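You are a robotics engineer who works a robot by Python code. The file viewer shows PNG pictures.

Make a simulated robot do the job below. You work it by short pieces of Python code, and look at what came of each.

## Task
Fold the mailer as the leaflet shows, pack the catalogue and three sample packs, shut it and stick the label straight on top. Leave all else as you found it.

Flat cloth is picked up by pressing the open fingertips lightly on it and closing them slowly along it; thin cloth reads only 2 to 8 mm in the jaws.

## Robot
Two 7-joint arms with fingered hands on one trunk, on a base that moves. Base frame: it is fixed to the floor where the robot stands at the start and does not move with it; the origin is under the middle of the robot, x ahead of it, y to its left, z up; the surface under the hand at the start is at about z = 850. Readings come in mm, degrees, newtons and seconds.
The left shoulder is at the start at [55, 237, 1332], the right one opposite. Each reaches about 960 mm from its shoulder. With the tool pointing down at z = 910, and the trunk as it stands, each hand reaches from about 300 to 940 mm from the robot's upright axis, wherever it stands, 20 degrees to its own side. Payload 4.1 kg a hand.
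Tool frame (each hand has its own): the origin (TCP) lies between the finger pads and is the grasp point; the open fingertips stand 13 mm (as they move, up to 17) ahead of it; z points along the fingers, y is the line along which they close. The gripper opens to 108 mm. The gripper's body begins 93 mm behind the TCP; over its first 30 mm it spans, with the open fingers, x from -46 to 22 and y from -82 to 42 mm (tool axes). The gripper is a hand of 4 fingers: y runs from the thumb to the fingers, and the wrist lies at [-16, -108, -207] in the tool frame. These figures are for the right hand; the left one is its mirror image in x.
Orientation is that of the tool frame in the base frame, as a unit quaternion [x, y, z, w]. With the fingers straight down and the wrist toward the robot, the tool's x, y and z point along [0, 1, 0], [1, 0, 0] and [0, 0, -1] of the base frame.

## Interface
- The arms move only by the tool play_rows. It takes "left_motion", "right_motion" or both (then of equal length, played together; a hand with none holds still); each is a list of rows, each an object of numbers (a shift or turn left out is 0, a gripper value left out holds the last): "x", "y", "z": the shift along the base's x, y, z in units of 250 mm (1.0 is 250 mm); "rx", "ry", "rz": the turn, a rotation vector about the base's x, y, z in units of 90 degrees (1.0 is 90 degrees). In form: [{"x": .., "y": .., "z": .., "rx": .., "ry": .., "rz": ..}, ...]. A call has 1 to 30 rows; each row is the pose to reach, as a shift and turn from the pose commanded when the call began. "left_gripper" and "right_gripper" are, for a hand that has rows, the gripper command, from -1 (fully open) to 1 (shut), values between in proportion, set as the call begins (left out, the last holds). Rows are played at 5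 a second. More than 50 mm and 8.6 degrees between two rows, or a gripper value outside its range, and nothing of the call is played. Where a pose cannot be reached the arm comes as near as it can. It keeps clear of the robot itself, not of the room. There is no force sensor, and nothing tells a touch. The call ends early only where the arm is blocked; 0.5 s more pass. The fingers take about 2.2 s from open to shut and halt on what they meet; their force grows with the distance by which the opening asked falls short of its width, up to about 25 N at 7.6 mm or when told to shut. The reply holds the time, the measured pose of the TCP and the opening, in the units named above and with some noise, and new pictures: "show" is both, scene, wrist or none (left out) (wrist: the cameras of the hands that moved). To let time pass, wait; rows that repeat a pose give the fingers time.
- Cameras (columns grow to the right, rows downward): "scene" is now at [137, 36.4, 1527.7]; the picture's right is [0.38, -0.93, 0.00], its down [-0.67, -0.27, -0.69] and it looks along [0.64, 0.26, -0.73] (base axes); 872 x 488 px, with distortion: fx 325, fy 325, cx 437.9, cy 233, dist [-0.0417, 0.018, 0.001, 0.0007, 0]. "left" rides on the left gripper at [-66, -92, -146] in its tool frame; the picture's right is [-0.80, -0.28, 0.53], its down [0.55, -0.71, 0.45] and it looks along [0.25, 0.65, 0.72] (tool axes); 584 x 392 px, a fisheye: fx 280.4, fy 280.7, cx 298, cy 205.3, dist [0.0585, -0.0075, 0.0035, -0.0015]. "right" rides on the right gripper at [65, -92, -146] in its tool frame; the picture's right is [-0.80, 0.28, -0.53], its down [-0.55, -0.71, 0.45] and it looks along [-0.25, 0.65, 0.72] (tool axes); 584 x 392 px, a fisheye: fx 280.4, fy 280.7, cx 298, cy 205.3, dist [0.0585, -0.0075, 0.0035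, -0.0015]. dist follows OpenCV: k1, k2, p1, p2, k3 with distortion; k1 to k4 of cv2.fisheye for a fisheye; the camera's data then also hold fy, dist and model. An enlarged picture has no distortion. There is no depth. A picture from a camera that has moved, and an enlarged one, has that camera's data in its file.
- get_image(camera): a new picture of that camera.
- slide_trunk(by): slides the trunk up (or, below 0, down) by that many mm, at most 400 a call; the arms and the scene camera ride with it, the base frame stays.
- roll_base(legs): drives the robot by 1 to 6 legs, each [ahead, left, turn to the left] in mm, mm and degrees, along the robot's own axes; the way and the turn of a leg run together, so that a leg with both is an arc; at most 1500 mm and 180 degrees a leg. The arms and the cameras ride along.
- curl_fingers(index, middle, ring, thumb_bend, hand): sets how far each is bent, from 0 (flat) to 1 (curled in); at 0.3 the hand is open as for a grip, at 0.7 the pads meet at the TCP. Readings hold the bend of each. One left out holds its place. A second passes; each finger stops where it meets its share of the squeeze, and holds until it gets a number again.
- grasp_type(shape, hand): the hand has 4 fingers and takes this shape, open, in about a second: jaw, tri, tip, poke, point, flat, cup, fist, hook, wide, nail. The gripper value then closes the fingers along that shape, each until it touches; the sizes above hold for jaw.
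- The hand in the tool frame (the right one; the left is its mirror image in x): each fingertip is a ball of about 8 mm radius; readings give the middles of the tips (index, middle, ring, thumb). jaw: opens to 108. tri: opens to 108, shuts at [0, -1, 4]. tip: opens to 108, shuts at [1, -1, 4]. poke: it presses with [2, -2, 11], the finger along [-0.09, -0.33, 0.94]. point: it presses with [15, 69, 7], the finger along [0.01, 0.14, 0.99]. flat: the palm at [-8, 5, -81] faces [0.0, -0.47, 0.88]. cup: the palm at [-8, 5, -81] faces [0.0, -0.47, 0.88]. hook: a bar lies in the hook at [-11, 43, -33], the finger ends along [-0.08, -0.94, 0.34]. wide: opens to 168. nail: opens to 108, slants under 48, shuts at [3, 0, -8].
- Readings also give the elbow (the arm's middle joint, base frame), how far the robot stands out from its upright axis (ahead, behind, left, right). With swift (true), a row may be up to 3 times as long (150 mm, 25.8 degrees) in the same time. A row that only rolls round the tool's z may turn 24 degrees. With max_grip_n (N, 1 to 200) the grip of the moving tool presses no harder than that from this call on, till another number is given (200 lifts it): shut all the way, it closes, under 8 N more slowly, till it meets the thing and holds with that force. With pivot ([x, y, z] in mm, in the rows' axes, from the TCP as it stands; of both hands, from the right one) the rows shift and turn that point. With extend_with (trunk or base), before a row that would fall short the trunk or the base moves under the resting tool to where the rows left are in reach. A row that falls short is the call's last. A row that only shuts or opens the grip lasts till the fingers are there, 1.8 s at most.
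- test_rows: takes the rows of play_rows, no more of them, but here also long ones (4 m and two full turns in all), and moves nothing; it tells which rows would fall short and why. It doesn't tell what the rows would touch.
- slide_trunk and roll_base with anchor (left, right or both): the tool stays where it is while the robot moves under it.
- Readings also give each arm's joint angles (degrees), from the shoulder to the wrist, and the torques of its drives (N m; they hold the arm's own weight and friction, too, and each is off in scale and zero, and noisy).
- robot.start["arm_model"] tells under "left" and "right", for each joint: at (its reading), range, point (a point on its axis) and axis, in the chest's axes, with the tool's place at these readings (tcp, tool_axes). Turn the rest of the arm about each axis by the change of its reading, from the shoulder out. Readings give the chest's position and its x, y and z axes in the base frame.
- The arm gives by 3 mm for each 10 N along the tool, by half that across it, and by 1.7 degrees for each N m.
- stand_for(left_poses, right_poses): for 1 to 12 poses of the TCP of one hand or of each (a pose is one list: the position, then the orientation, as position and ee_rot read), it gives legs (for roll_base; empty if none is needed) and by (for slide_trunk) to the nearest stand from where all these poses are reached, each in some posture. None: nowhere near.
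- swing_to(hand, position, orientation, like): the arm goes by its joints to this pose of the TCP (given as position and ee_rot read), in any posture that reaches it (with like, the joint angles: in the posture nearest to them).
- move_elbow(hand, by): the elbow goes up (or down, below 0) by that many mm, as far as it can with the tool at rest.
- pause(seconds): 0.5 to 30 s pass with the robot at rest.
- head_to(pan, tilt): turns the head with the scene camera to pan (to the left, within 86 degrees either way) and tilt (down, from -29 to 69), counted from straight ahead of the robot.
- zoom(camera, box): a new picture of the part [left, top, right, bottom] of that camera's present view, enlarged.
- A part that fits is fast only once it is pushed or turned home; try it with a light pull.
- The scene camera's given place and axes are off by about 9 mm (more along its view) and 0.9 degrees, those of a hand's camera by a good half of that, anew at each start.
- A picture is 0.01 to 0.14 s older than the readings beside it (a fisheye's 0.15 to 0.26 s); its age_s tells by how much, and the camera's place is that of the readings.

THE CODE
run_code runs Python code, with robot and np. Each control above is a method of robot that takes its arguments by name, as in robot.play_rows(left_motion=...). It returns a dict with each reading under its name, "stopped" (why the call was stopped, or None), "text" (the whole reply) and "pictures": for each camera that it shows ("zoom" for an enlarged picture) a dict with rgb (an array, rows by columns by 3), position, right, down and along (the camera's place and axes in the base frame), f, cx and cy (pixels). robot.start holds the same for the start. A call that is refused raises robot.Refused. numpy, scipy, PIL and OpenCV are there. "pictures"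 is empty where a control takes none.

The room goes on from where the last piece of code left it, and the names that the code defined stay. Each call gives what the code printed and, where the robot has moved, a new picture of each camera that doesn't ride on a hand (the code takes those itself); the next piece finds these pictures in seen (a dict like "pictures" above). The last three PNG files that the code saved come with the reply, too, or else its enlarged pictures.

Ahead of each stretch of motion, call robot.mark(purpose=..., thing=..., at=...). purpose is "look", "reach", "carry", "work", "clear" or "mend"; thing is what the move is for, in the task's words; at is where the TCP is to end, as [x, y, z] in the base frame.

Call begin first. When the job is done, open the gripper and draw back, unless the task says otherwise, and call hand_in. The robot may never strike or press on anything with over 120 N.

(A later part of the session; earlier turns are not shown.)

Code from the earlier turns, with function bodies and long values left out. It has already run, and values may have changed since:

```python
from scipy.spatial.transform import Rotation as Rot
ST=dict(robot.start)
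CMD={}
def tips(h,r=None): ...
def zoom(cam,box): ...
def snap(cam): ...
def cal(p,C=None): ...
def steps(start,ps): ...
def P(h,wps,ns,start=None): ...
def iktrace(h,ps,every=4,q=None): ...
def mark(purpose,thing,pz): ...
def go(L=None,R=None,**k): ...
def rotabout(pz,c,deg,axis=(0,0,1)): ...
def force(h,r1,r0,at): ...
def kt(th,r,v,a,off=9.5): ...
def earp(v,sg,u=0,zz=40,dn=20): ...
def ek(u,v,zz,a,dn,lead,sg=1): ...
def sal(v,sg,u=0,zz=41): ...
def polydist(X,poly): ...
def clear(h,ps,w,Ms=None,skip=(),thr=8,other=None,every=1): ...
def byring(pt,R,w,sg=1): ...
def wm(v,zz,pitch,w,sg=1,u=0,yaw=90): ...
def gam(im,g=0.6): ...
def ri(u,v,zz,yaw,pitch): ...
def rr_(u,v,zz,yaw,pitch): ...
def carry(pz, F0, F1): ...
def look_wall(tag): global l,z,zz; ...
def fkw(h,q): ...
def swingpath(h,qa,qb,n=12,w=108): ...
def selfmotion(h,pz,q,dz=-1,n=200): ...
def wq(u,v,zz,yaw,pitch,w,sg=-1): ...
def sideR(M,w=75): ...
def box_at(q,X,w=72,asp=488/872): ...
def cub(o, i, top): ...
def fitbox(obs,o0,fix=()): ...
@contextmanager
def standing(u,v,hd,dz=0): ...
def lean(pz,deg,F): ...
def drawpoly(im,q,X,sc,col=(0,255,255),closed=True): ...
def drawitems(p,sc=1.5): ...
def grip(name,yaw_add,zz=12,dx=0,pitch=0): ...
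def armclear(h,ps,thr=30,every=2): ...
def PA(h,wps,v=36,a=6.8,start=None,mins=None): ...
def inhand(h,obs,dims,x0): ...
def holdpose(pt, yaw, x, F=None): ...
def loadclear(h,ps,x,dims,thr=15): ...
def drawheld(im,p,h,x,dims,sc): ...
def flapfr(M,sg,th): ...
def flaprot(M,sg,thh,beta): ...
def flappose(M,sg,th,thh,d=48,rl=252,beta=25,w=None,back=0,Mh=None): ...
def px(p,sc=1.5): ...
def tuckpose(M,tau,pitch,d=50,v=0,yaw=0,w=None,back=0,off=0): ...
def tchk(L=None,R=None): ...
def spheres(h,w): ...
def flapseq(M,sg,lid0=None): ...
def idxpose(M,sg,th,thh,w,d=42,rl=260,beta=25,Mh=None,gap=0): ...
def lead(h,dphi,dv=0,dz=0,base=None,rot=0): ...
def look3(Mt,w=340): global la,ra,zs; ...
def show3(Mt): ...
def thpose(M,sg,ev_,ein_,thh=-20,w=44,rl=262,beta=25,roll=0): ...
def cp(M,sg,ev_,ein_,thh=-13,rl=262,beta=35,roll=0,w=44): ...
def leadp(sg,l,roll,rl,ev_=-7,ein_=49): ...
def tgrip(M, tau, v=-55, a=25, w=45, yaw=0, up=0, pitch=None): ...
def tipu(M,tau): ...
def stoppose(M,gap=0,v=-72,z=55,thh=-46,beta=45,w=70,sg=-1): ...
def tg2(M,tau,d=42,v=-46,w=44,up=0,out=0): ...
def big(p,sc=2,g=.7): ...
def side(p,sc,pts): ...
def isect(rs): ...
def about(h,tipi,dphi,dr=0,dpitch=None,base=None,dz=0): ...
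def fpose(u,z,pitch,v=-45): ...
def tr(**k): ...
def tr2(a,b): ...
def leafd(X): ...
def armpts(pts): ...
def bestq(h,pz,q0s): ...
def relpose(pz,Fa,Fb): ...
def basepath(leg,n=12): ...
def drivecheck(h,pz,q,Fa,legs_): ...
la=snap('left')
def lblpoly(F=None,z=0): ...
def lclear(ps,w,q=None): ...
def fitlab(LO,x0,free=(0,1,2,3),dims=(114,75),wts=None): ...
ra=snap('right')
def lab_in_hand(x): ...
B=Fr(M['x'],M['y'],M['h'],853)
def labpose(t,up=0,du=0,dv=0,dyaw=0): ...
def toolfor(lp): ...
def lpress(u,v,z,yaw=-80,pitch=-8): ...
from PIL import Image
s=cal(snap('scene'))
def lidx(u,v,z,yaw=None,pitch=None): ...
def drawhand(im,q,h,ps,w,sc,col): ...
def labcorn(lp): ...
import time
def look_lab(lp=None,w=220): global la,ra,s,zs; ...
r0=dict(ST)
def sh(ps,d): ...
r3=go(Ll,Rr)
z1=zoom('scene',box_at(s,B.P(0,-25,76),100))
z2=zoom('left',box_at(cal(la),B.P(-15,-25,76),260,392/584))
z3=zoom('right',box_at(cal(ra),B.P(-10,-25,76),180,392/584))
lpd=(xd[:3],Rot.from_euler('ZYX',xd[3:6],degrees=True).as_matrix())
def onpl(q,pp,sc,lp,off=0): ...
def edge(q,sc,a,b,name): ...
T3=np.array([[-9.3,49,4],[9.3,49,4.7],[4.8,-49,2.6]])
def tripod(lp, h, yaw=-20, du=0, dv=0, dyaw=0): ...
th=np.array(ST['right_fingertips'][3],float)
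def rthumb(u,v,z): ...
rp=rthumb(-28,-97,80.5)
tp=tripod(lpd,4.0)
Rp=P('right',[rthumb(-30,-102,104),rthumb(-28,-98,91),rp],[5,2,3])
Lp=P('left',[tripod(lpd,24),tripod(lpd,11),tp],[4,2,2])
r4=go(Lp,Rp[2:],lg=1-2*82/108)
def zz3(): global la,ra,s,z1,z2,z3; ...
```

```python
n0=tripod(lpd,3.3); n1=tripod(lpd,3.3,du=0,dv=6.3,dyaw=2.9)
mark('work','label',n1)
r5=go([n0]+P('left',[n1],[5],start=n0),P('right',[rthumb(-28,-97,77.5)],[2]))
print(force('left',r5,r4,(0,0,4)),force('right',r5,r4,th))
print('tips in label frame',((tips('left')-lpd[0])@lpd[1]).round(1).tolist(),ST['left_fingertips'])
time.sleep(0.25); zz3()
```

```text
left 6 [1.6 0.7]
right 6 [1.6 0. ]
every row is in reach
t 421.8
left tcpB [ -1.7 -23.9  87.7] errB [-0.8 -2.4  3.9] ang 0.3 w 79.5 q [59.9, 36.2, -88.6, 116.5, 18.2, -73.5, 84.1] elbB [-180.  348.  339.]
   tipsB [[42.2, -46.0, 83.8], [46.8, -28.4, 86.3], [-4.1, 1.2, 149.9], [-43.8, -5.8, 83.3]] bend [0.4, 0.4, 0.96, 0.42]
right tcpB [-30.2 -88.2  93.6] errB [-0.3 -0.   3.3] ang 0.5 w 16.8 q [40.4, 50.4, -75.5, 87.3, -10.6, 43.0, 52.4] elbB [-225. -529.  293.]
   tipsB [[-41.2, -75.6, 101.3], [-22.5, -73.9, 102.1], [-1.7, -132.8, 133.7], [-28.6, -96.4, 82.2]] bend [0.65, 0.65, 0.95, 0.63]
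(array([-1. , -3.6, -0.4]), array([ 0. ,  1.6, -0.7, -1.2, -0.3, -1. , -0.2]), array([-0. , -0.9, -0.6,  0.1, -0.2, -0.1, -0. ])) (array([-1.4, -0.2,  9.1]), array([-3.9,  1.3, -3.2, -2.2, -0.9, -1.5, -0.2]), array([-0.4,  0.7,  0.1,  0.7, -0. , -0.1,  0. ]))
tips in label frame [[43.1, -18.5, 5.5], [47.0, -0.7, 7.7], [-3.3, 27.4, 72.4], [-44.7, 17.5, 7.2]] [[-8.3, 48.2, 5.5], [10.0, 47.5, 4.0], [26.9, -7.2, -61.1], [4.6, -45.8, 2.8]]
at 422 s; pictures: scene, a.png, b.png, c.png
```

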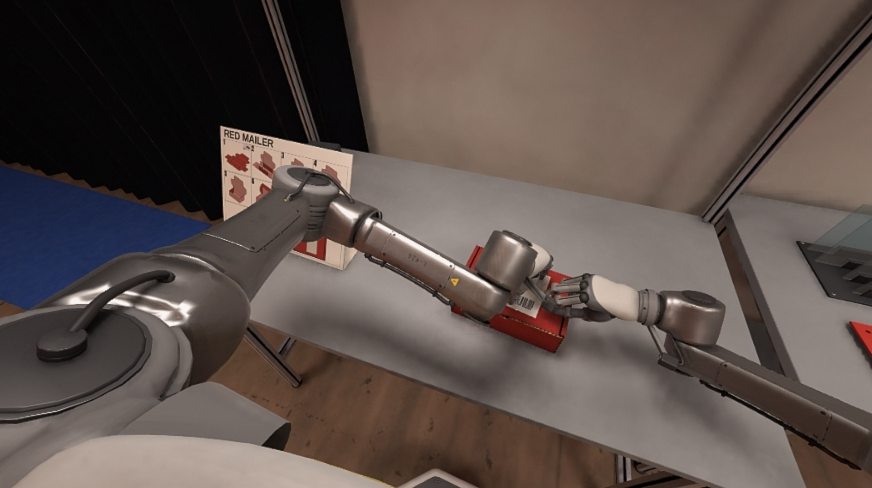

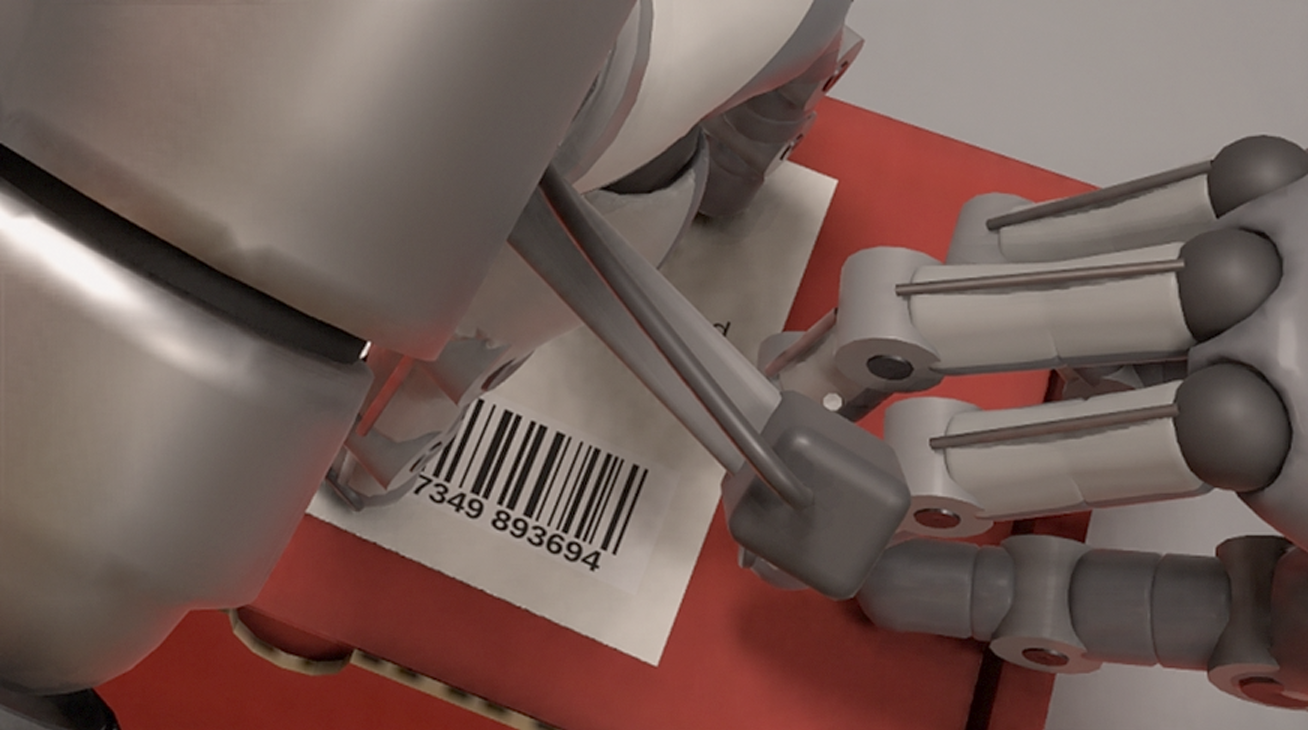

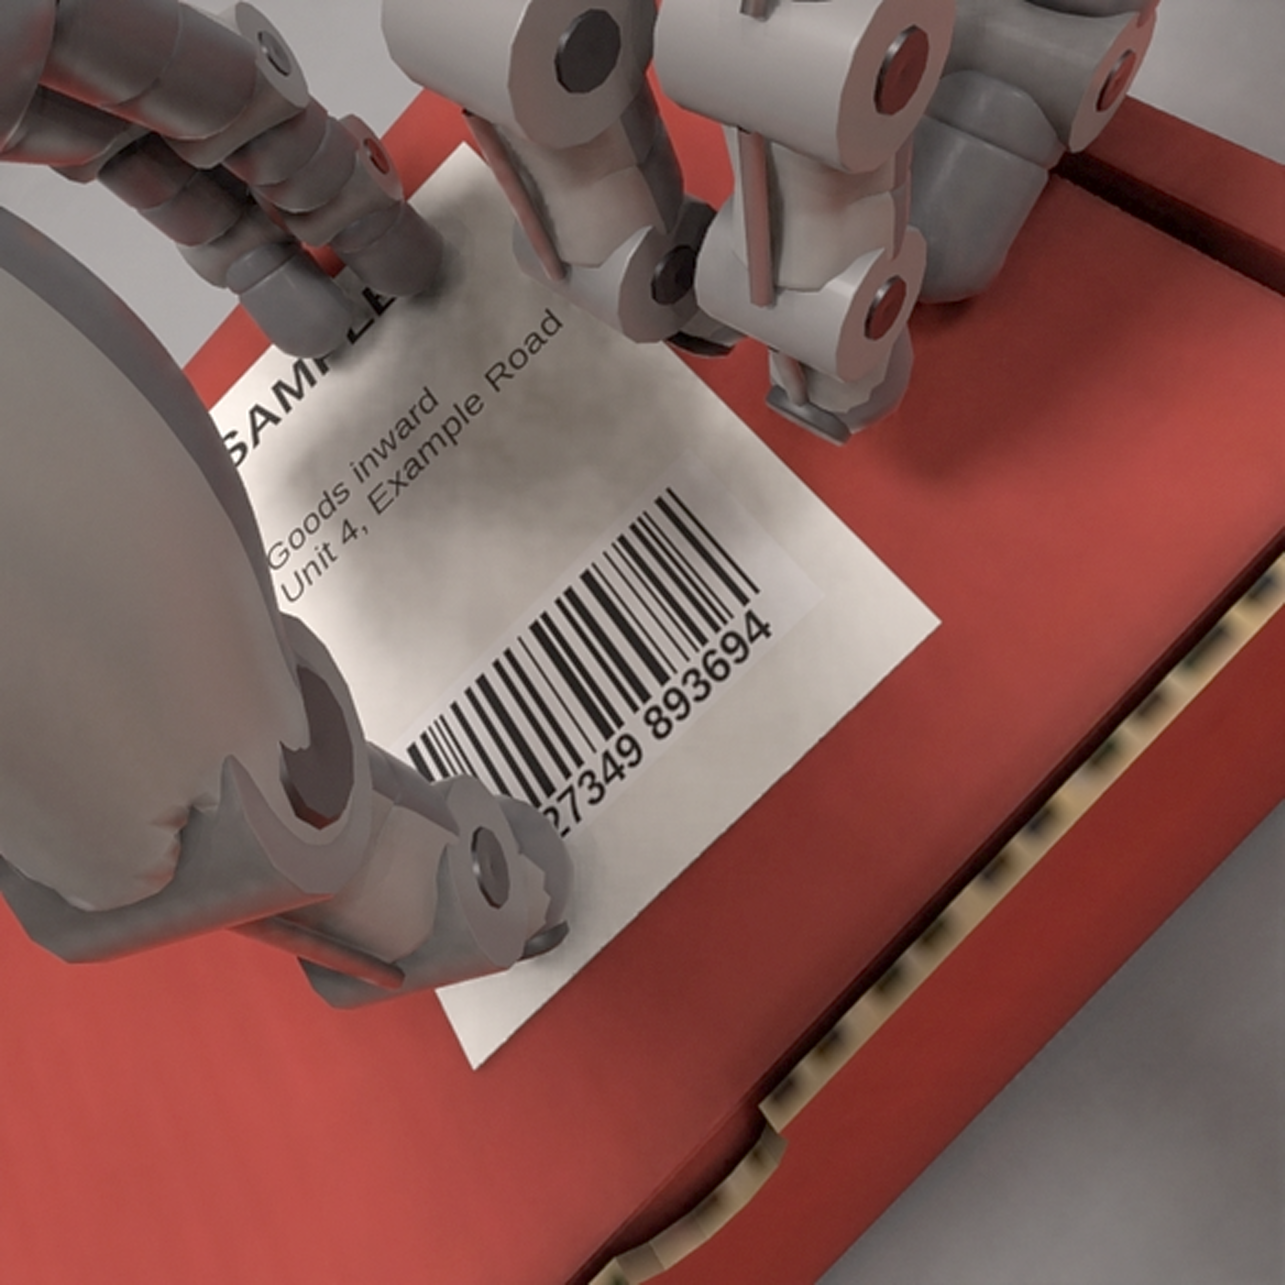

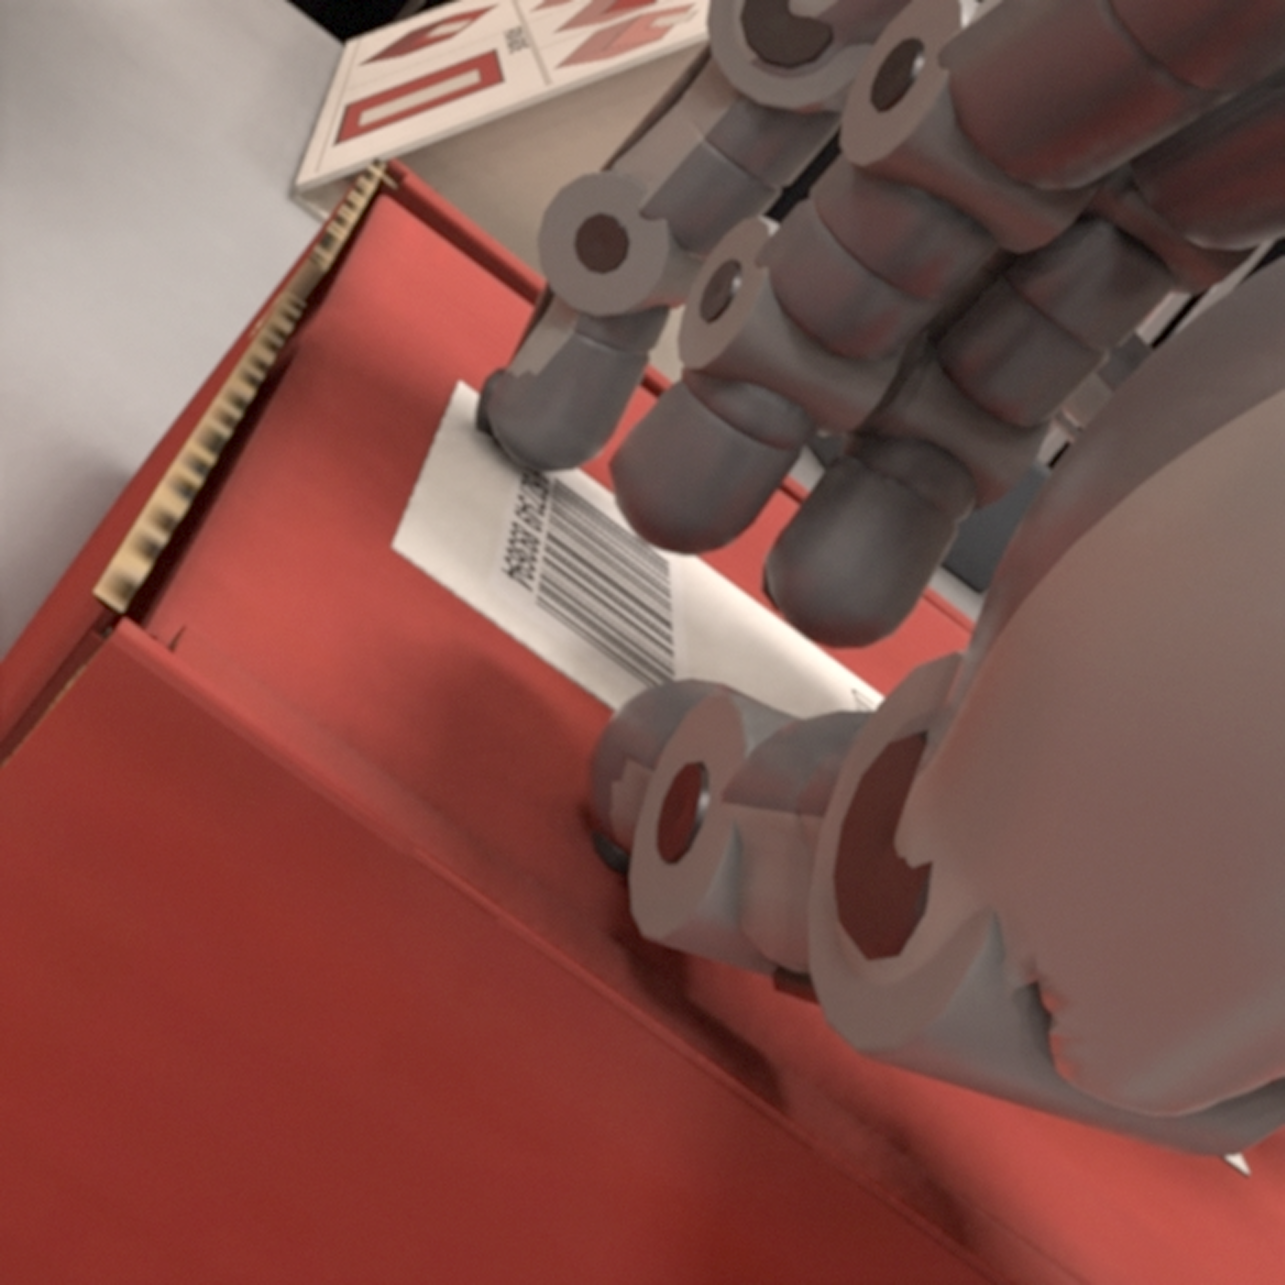

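```python
def rotabout(ps,c,rv):
    Q=Rot.from_rotvec(np.radians(rv)).as_matrix(); return (c+Q@(ps[0]-c),Q@ps[1])
cur=CMD['left']; cth=cur[0]+cur[1]@T3[2]; d=cur[1]@(T3[:2].mean(0)-T3[2]); d[2]=0; d/=np.linalg.norm(d)
ax=np.cross([0,0,1],d)
m0=rotabout(cur,cth,ax*2.2); m1=rotabout(m0,cth,np.array([0,0,3.8]))
for m in(cur,m0,m1): print(((m[0]+T3@m[1].T-lpd[0])@lpd[1]).round(1).tolist())
mark('work','label',m1)
r6=go(P('left',[m0],[2])+P('left',[m1],[4],start=m0))
print(force('left',r6,r4,(0,0,4)))
print('tips in label frame',((tips('left')-lpd[0])@lpd[1]).round(1).tolist(),ST['left_fingertips'])
time.sleep(0.25); zz3()
```

```text
[[44.3, -17.2, 3.1], [48.9, 0.8, 3.2], [-47.2, 20.8, 3.3]]
[[44.1, -17.3, -0.6], [48.8, 0.8, -0.6], [-47.2, 20.8, 3.3]]
[[46.5, -11.1, -0.8], [49.9, 7.2, -0.7], [-47.2, 20.8, 3.3]]
left 6 [1.  1.2]
every row is in reach
t 423.5
left tcpB [ -0.1 -21.   88.2] errB [-0.5 -2.5  6.3] ang 1.3 w 82.6 q [59.8, 35.4, -87.8, 115.9, 19.3, -76.3, 85.9] elbB [-178.  344.  334.]
   tipsB [[46.2, -42.5, 85.6], [49.5, -23.5, 86.1], [-3.1, 3.6, 149.9], [-45.7, -4.0, 85.2]] bend [0.39, 0.39, 0.95, 0.4]
right tcpB [-31.6 -87.7  95.3] errB [-1.6  0.5  5. ] ang 0.5 w 17.1 q [40.4, 50.3, -75.4, 87.3, -10.5, 43.1, 52.5] elbB [-223. -526.  294.]
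   tipsB [[-42.5, -75.1, 103.0], [-23.9, -73.4, 103.8], [-3.1, -132.3, 135.4], [-29.2, -96.2, 83.0]] bend [0.65, 0.65, 0.95, 0.63]
(array([-1.8, -4.4,  6. ]), array([-1.1,  2.2, -2.5, -2.9,  1. , -1.3, -0.1]), array([ 1.6, -0.9, -0. , -0.2,  0.2, -0.2,  0.1]))
tips in label frame [[47.1, -14.8, 7.2], [49.4, 4.4, 7.3], [-2.4, 29.9, 72.4], [-46.6, 19.1, 9.2]] [[-10.2, 50.0, 3.4], [9.0, 48.7, 4.1], [27.0, -6.9, -60.4], [5.6, -48.4, 1.9]]
at 423 s; pictures: scene, a.png, b.png, c.png
```

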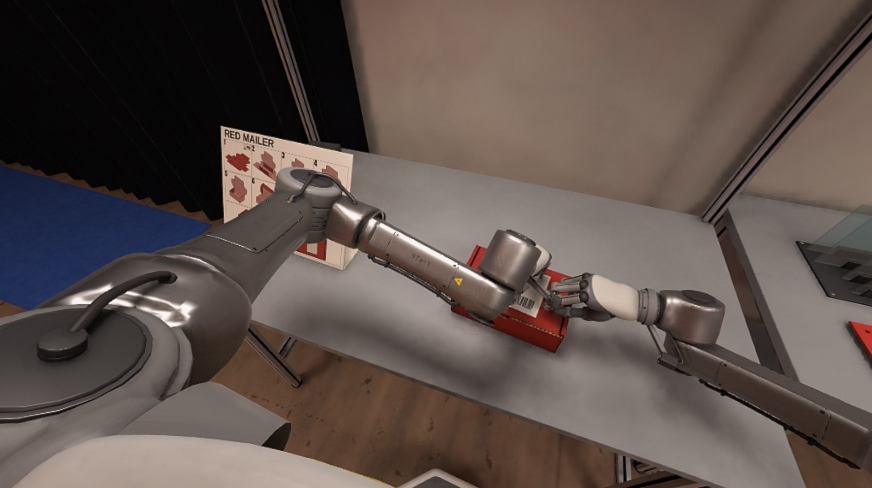

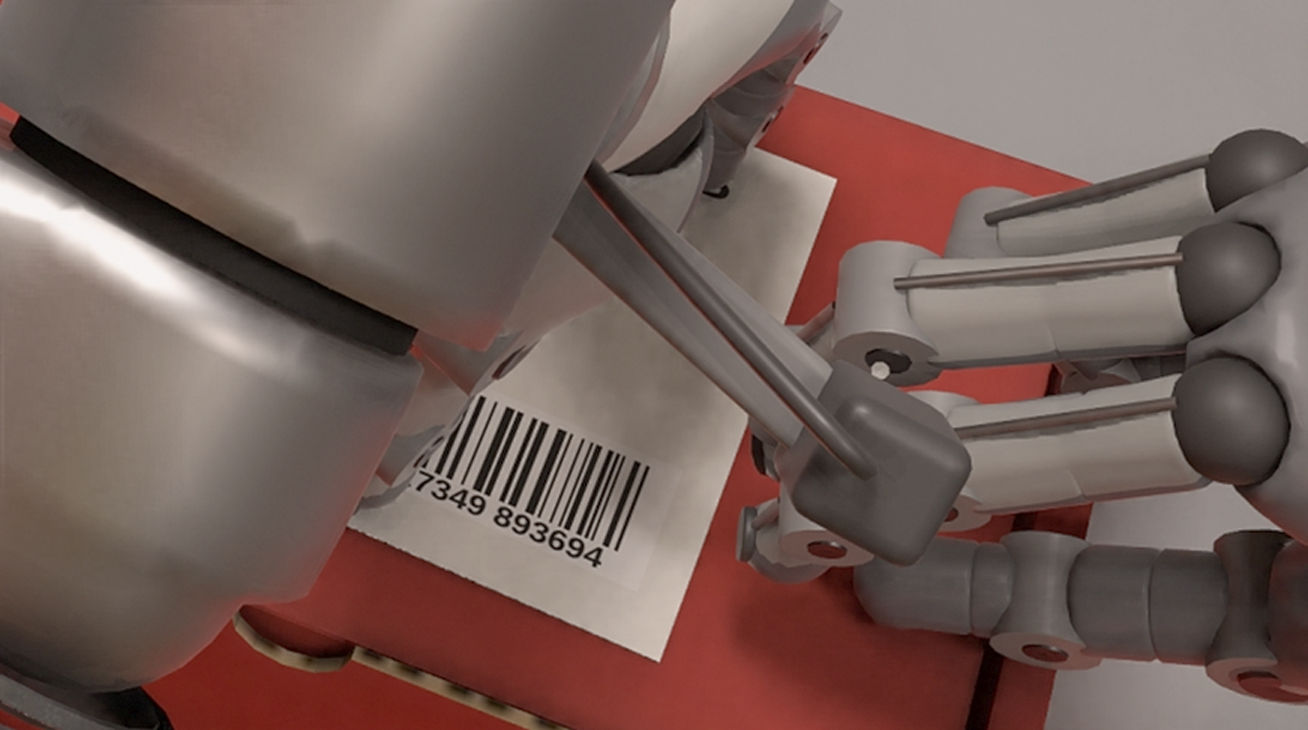

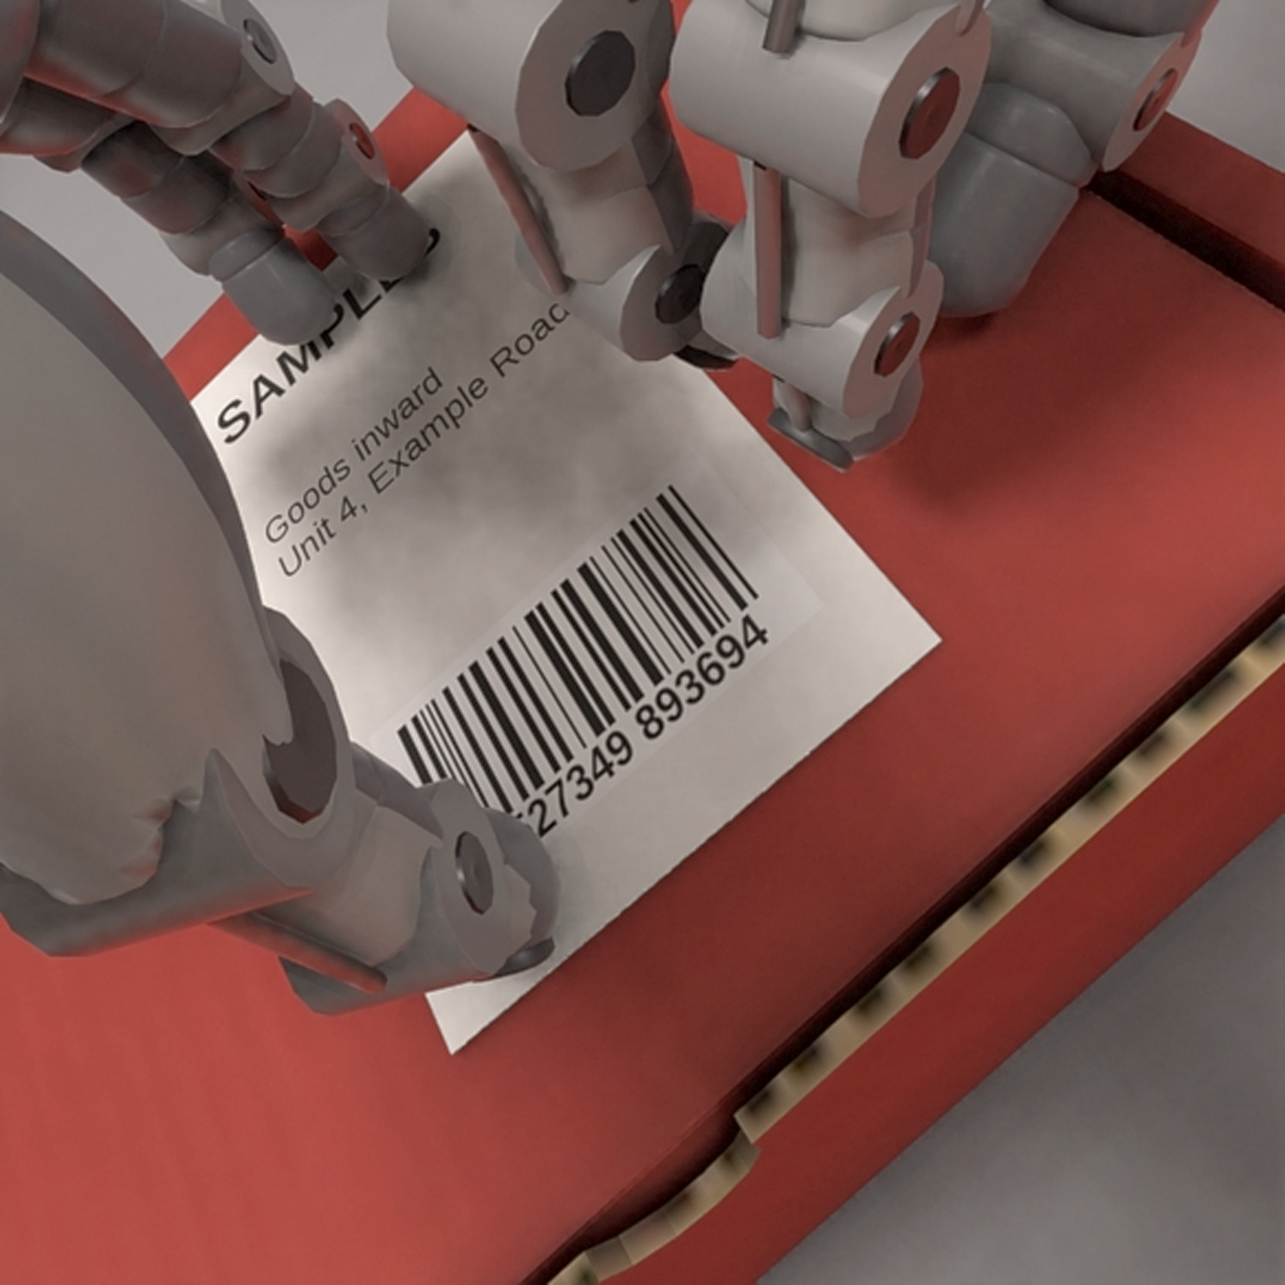

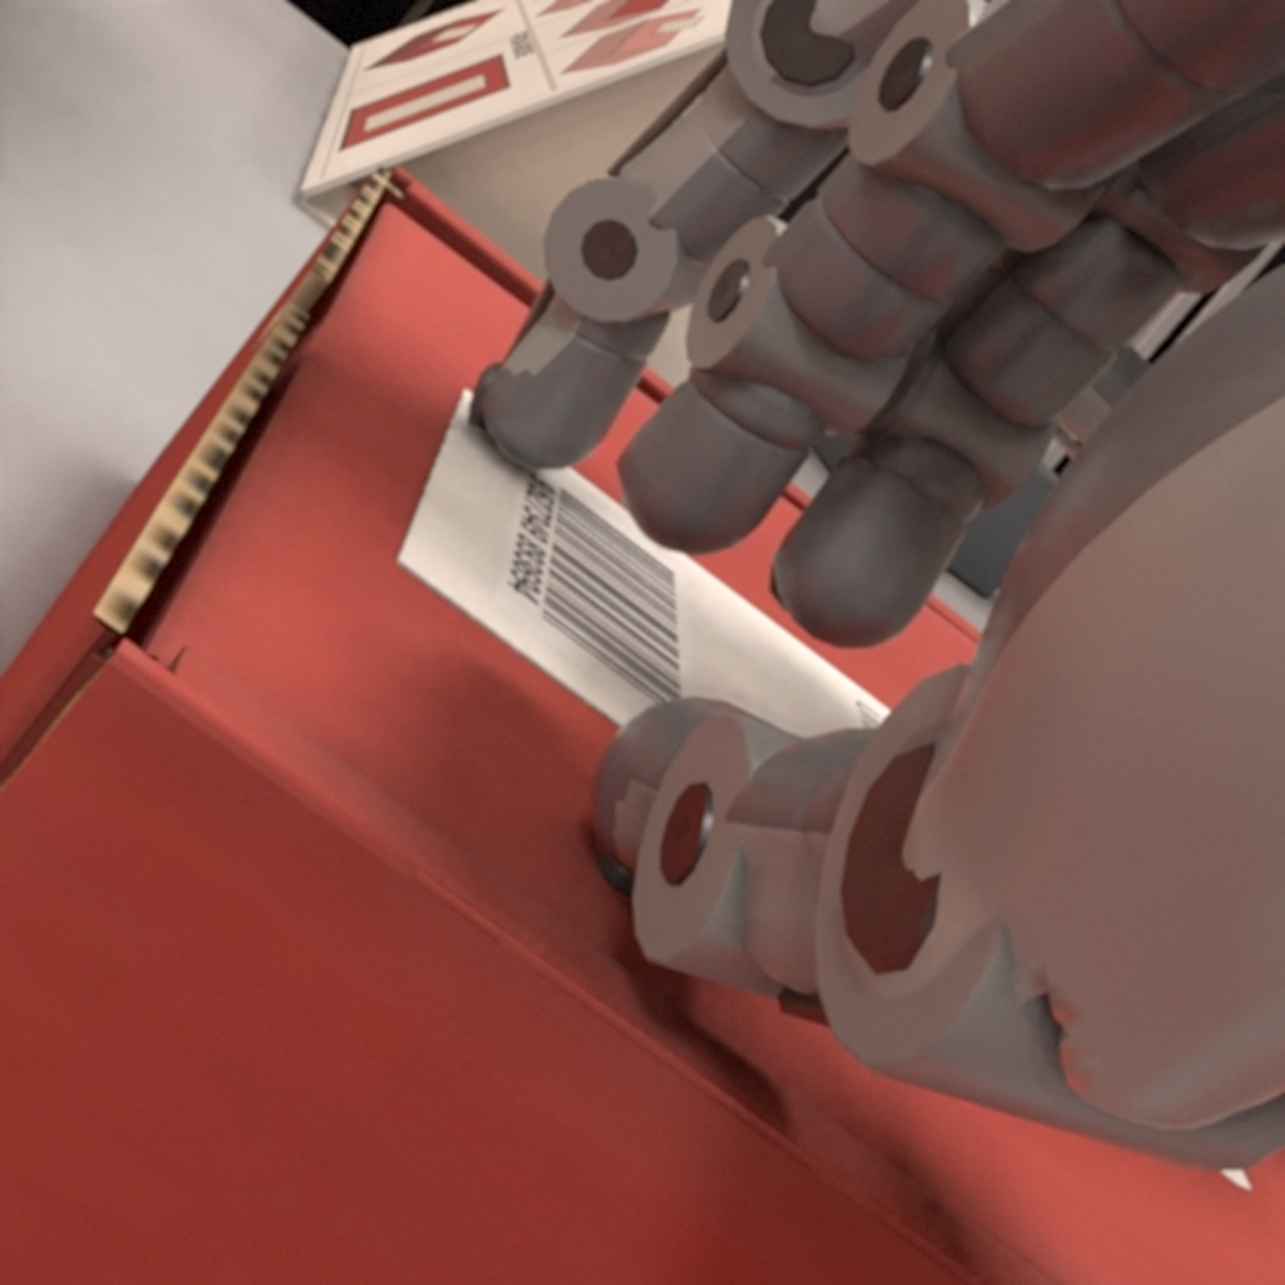

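```python
cur=CMD['left']; cf=cur[0]+cur[1]@T3[:2].mean(0); d=cur[1]@(T3[:2].mean(0)-T3[2]); d[2]=0; d/=np.linalg.norm(d); ax=np.cross([0,0,1],d)
pr=rotabout(cur,cf,-ax*1.0); pr=sh(pr,(0,-1.5,-4.5))
print(((pr[0]+T3@pr[1].T-lpd[0])@lpd[1]).round(1).tolist())
rb=CMD['right']
Rq=P('right',[sh(rb,(0,-3,18)),sh(rb,(-15,-45,45))],[2,4])
mark('work','label',pr)
r7=go(P('left',[pr],[3])+[pr]*3,Rq)
print(force('left',r7,r0,(0,0,4)))
print('tips in label frame',((tips('left')-lpd[0])@lpd[1]).round(1).tolist(),ST['left_fingertips'])
time.sleep(0.25); zz3()
```

```text
[[46.4, -12.7, -5.3], [49.8, 5.6, -5.2], [-47.3, 19.2, -2.9]]
left 6 [2.3 0.4]
right 6 [16.1  0. ]
every row is in reach
t 425.9
left tcpB [  1.6 -20.7  87.1] errB [ 1.2 -0.7 10.5] ang 1.0 w 83.9 q [59.6, 35.1, -87.8, 115.6, 18.6, -76.5, 86.0] elbB [-177.  339.  333.]
   tipsB [[47.3, -41.6, 85.0], [50.2, -23.2, 85.3], [-2.1, 3.8, 148.8], [-44.2, -2.8, 82.5]] bend [0.39, 0.4, 0.95, 0.38]
right tcpB [ -44.3 -130.1  138.3] errB [0.7 3.1 3. ] ang 0.2 w 15.2 q [39.6, 58.9, -73.3, 95.1, -10.5, 43.8, 54.6] elbB [-240. -568.  330.]
   tipsB [[-55.2, -117.4, 145.9], [-36.6, -115.8, 146.7], [-16.0, -174.5, 178.7], [-42.1, -139.6, 125.9]] bend [0.65, 0.65, 0.95, 0.64]
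(array([ 3.4,  0.3, 24.7]), array([ -9. ,  -3.1, -11.8,  -2.6,   4.6,  -0.2,  -0. ]), array([ 3.8, -1.9, -1.1, -0.2,  0.1, -0.3,  0.1]))
tips in label frame [[48.1, -13.9, 6.5], [50.1, 4.7, 6.5], [-1.5, 30.1, 71.2], [-45.2, 20.4, 6.4]] [[-9.8, 49.2, 3.5], [8.8, 47.7, 4.3], [27.0, -6.9, -60.4], [6.4, -48.9, 3.1]]
at 426 s; pictures: scene, a.png, b.png, c.png
```

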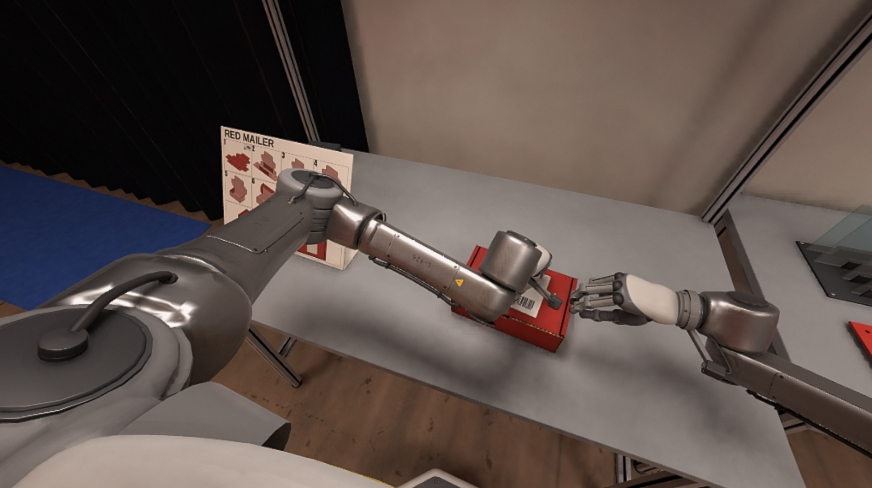

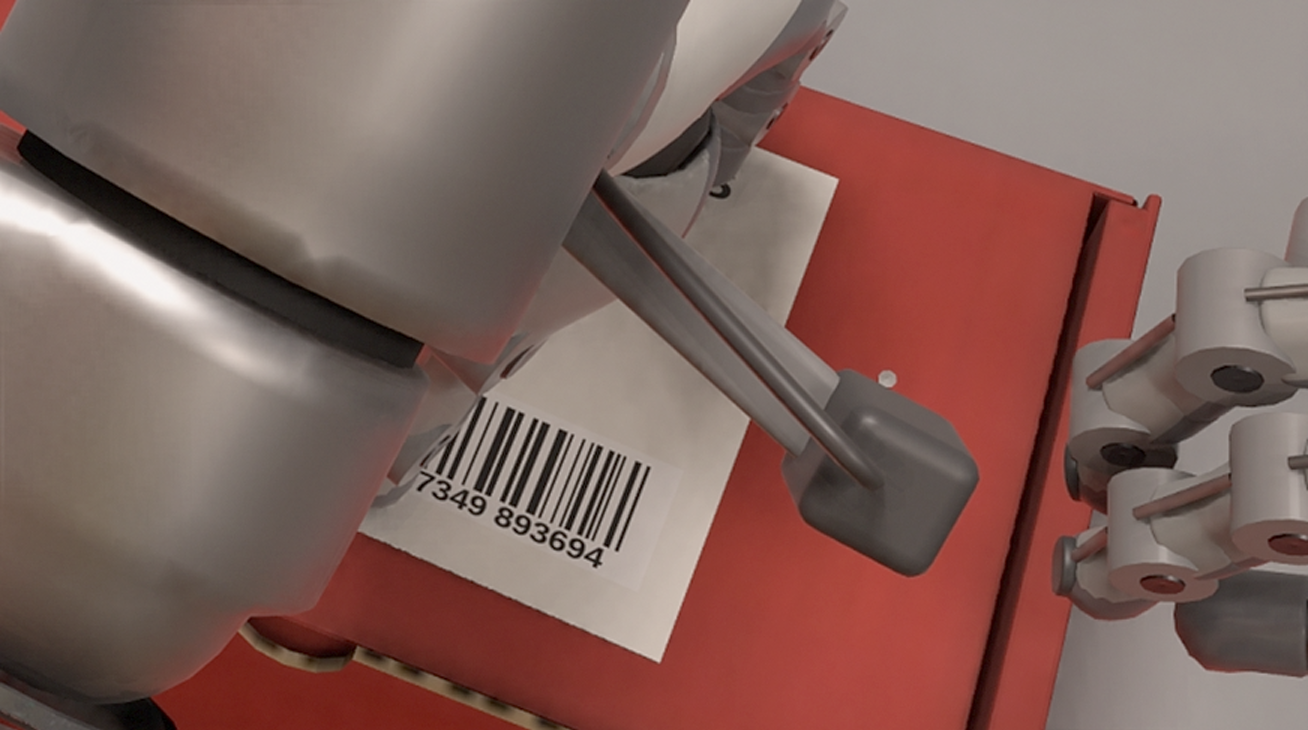

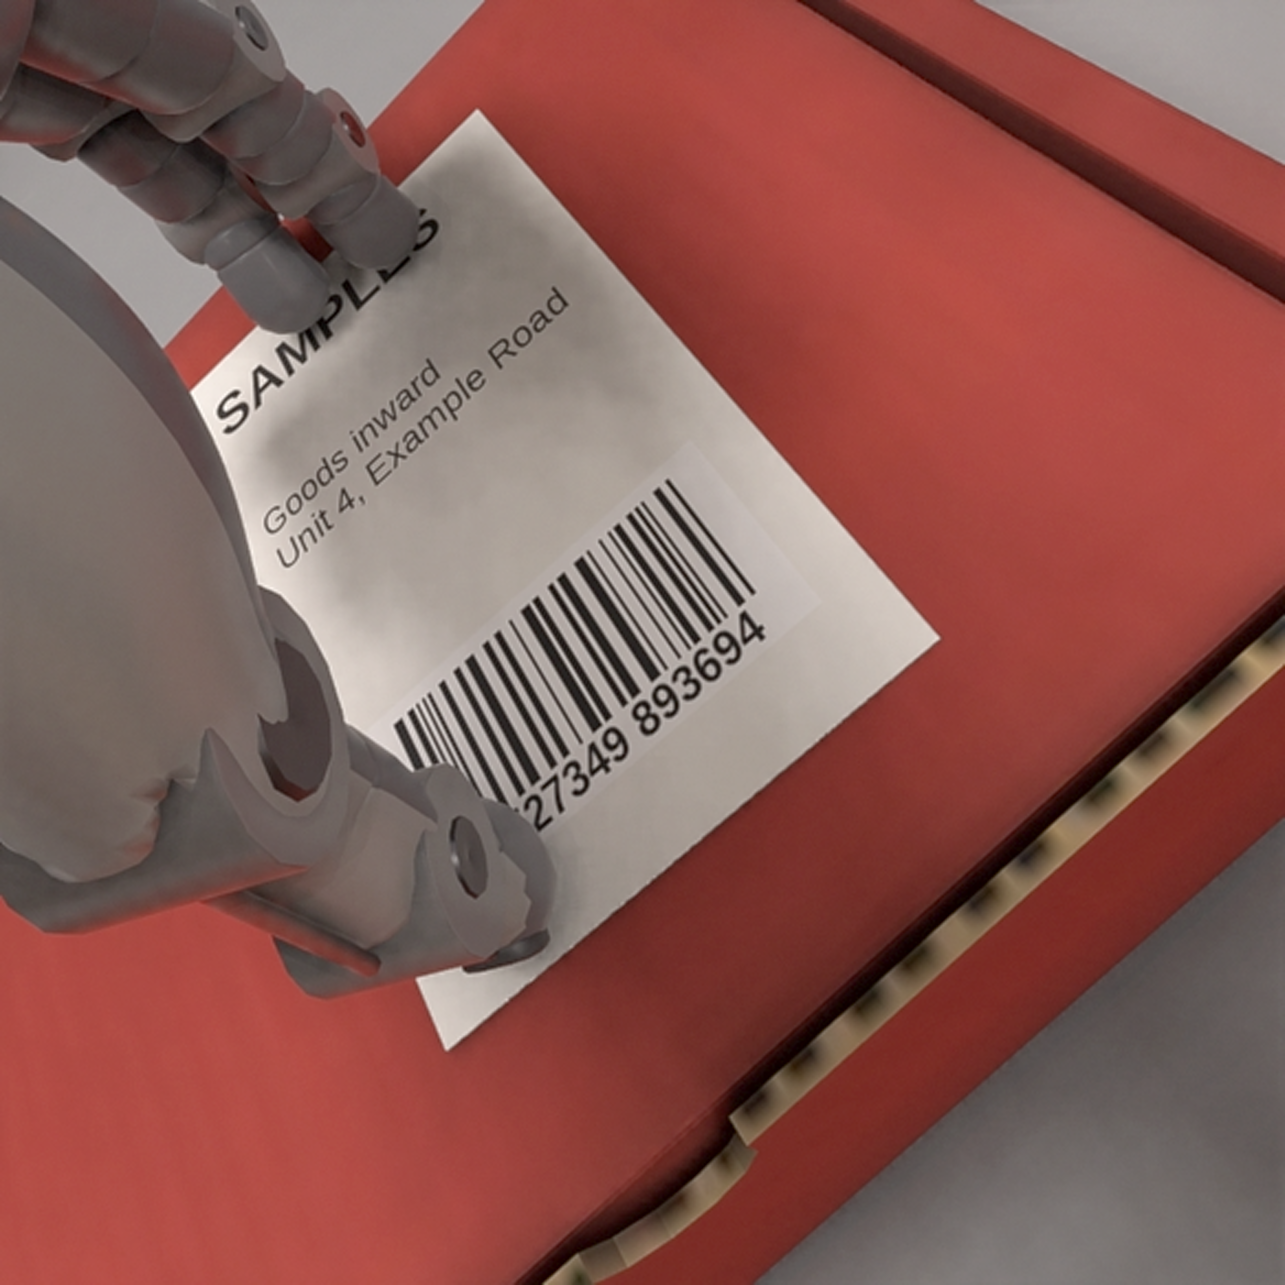

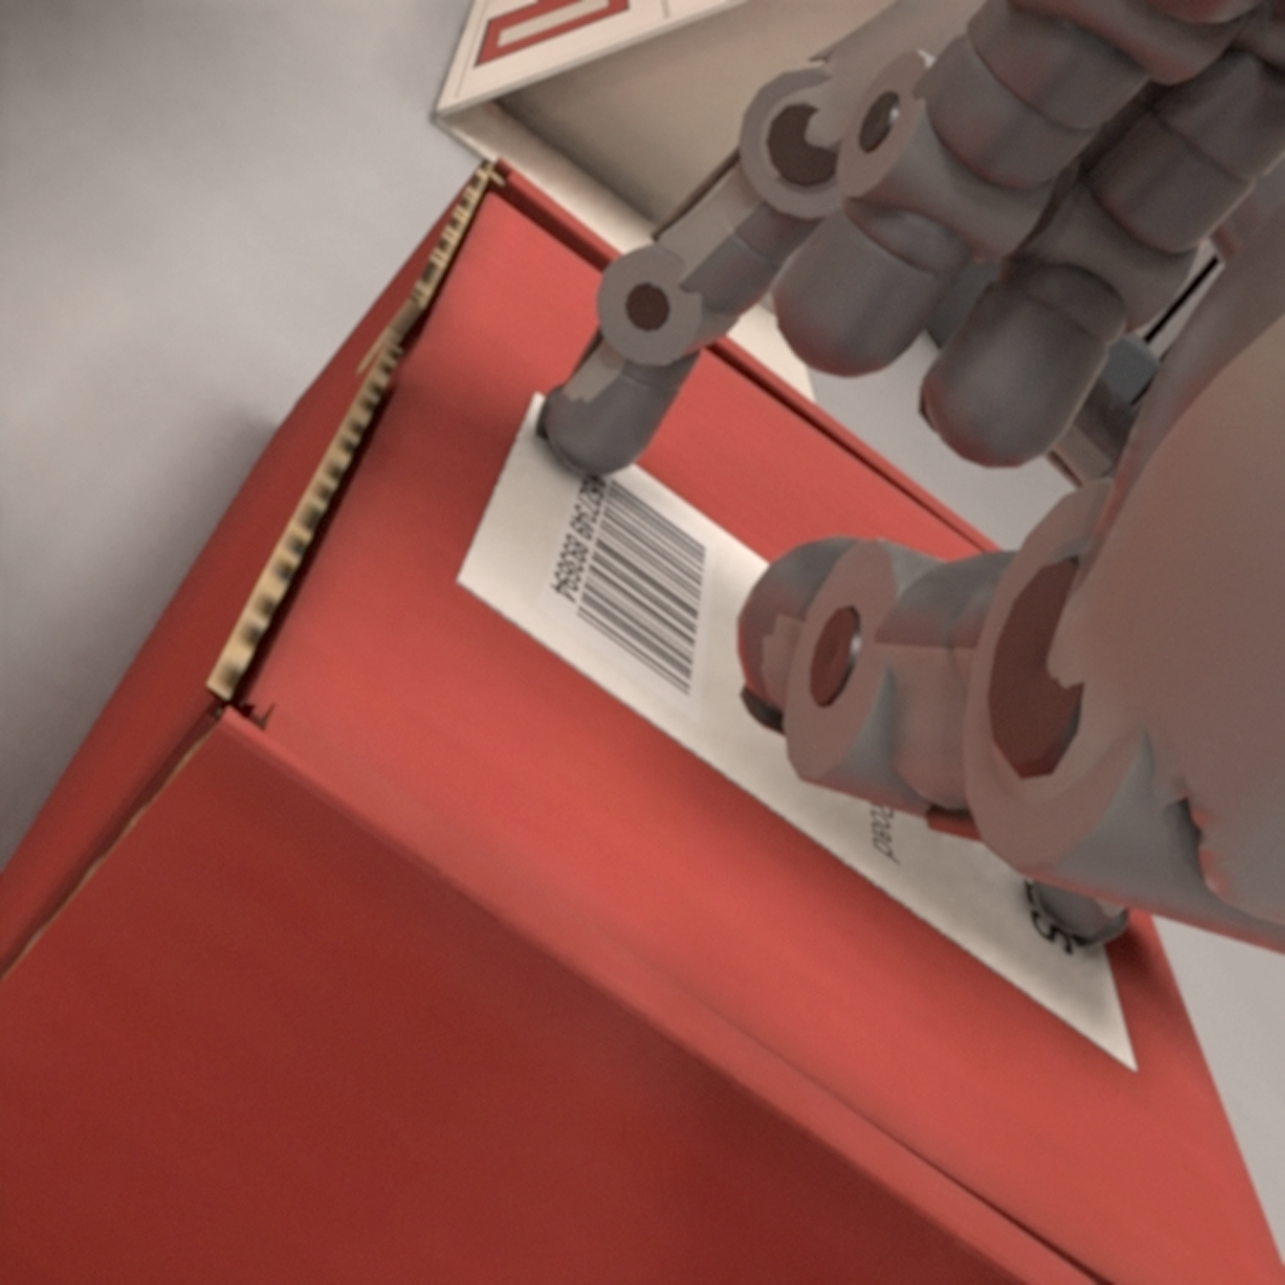

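```python
rb=CMD['right']
rend=sh(rb,(-95,-165,65))
Rq=P('right',[rend],[9]); clear('right',Rq,[15+10*i for i in range(1,10)],thr=20); iktrace('right',Rq,9)
w0=sh(pr,(0,-1,4)); w1=sh(pr,(0,-3,1))
Lq=P('left',[w0],[2])+[w0]*4+P('left',[w1],[3],start=w0)
mark('work','label',w1)
r8=go(Lq,Rq,lg=1-2*16/108,rg=-1,max_grip_n=200)
print(force('left',r8,r0,(0,0,4)))
print('tips in label frame',((tips('left')-lpd[0])@lpd[1]).round(1).tolist(),ST['left_fingertips'])
time.sleep(0.25); zz3()
```

```text
8 [ 25.  86. -65. 109.  -5.  57.  46.] 0.0 elb [-364. -667.  440.] wr [-108. -517.  279.]
left 9 [2.1 0. ]
right 9 [28.7  0. ]
every row is in reach
t 428.2
left tcpB [  2.2 -23.1  87.3] errB [ 1.8 -0.1  9.7] ang 0.8 w 81.5 q [60.3, 34.9, -88.3, 115.4, 19.1, -76.5, 86.6] elbB [-173.  338.  334.]
   tipsB [[46.5, -43.0, 84.5], [53.5, -25.6, 85.9], [-1.3, 1.5, 149.0], [-43.6, -5.2, 82.8]] bend [0.4, 0.38, 0.95, 0.4]
right tcpB [-140.4 -296.3  202.7] errB [-0.5  1.9  2.4] ang 0.1 w 108.1 q [23.7, 86.3, -64.4, 109.7, -4.7, 57.0, 46.2] elbB [-367. -663.  441.]
   tipsB [[-156.9, -250.7, 239.7], [-138.7, -248.8, 242.5], [-112.2, -340.7, 243.2], [-126.1, -337.7, 160.1]] bend [0.31, 0.3, 0.95, 0.27]
(array([ 2.9,  3.4, 21.7]), array([ -7.6,  -5.2, -10.2,  -1.3,   3.8,   0.6,   0.1]), array([ 3.2, -2.2, -1.3, -0.1,  0. , -0.3,  0.1]))
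tips in label frame [[47.4, -15.3, 6.1], [53.5, 2.4, 7.0], [-0.6, 27.8, 71.5], [-44.5, 18.1, 6.7]] [[-9.2, 47.6, 4.0], [9.4, 50.3, 3.9], [27.0, -6.9, -60.4], [6.4, -48.9, 3.1]]
at 428 s; pictures: scene, a.png, b.png, c.png
```

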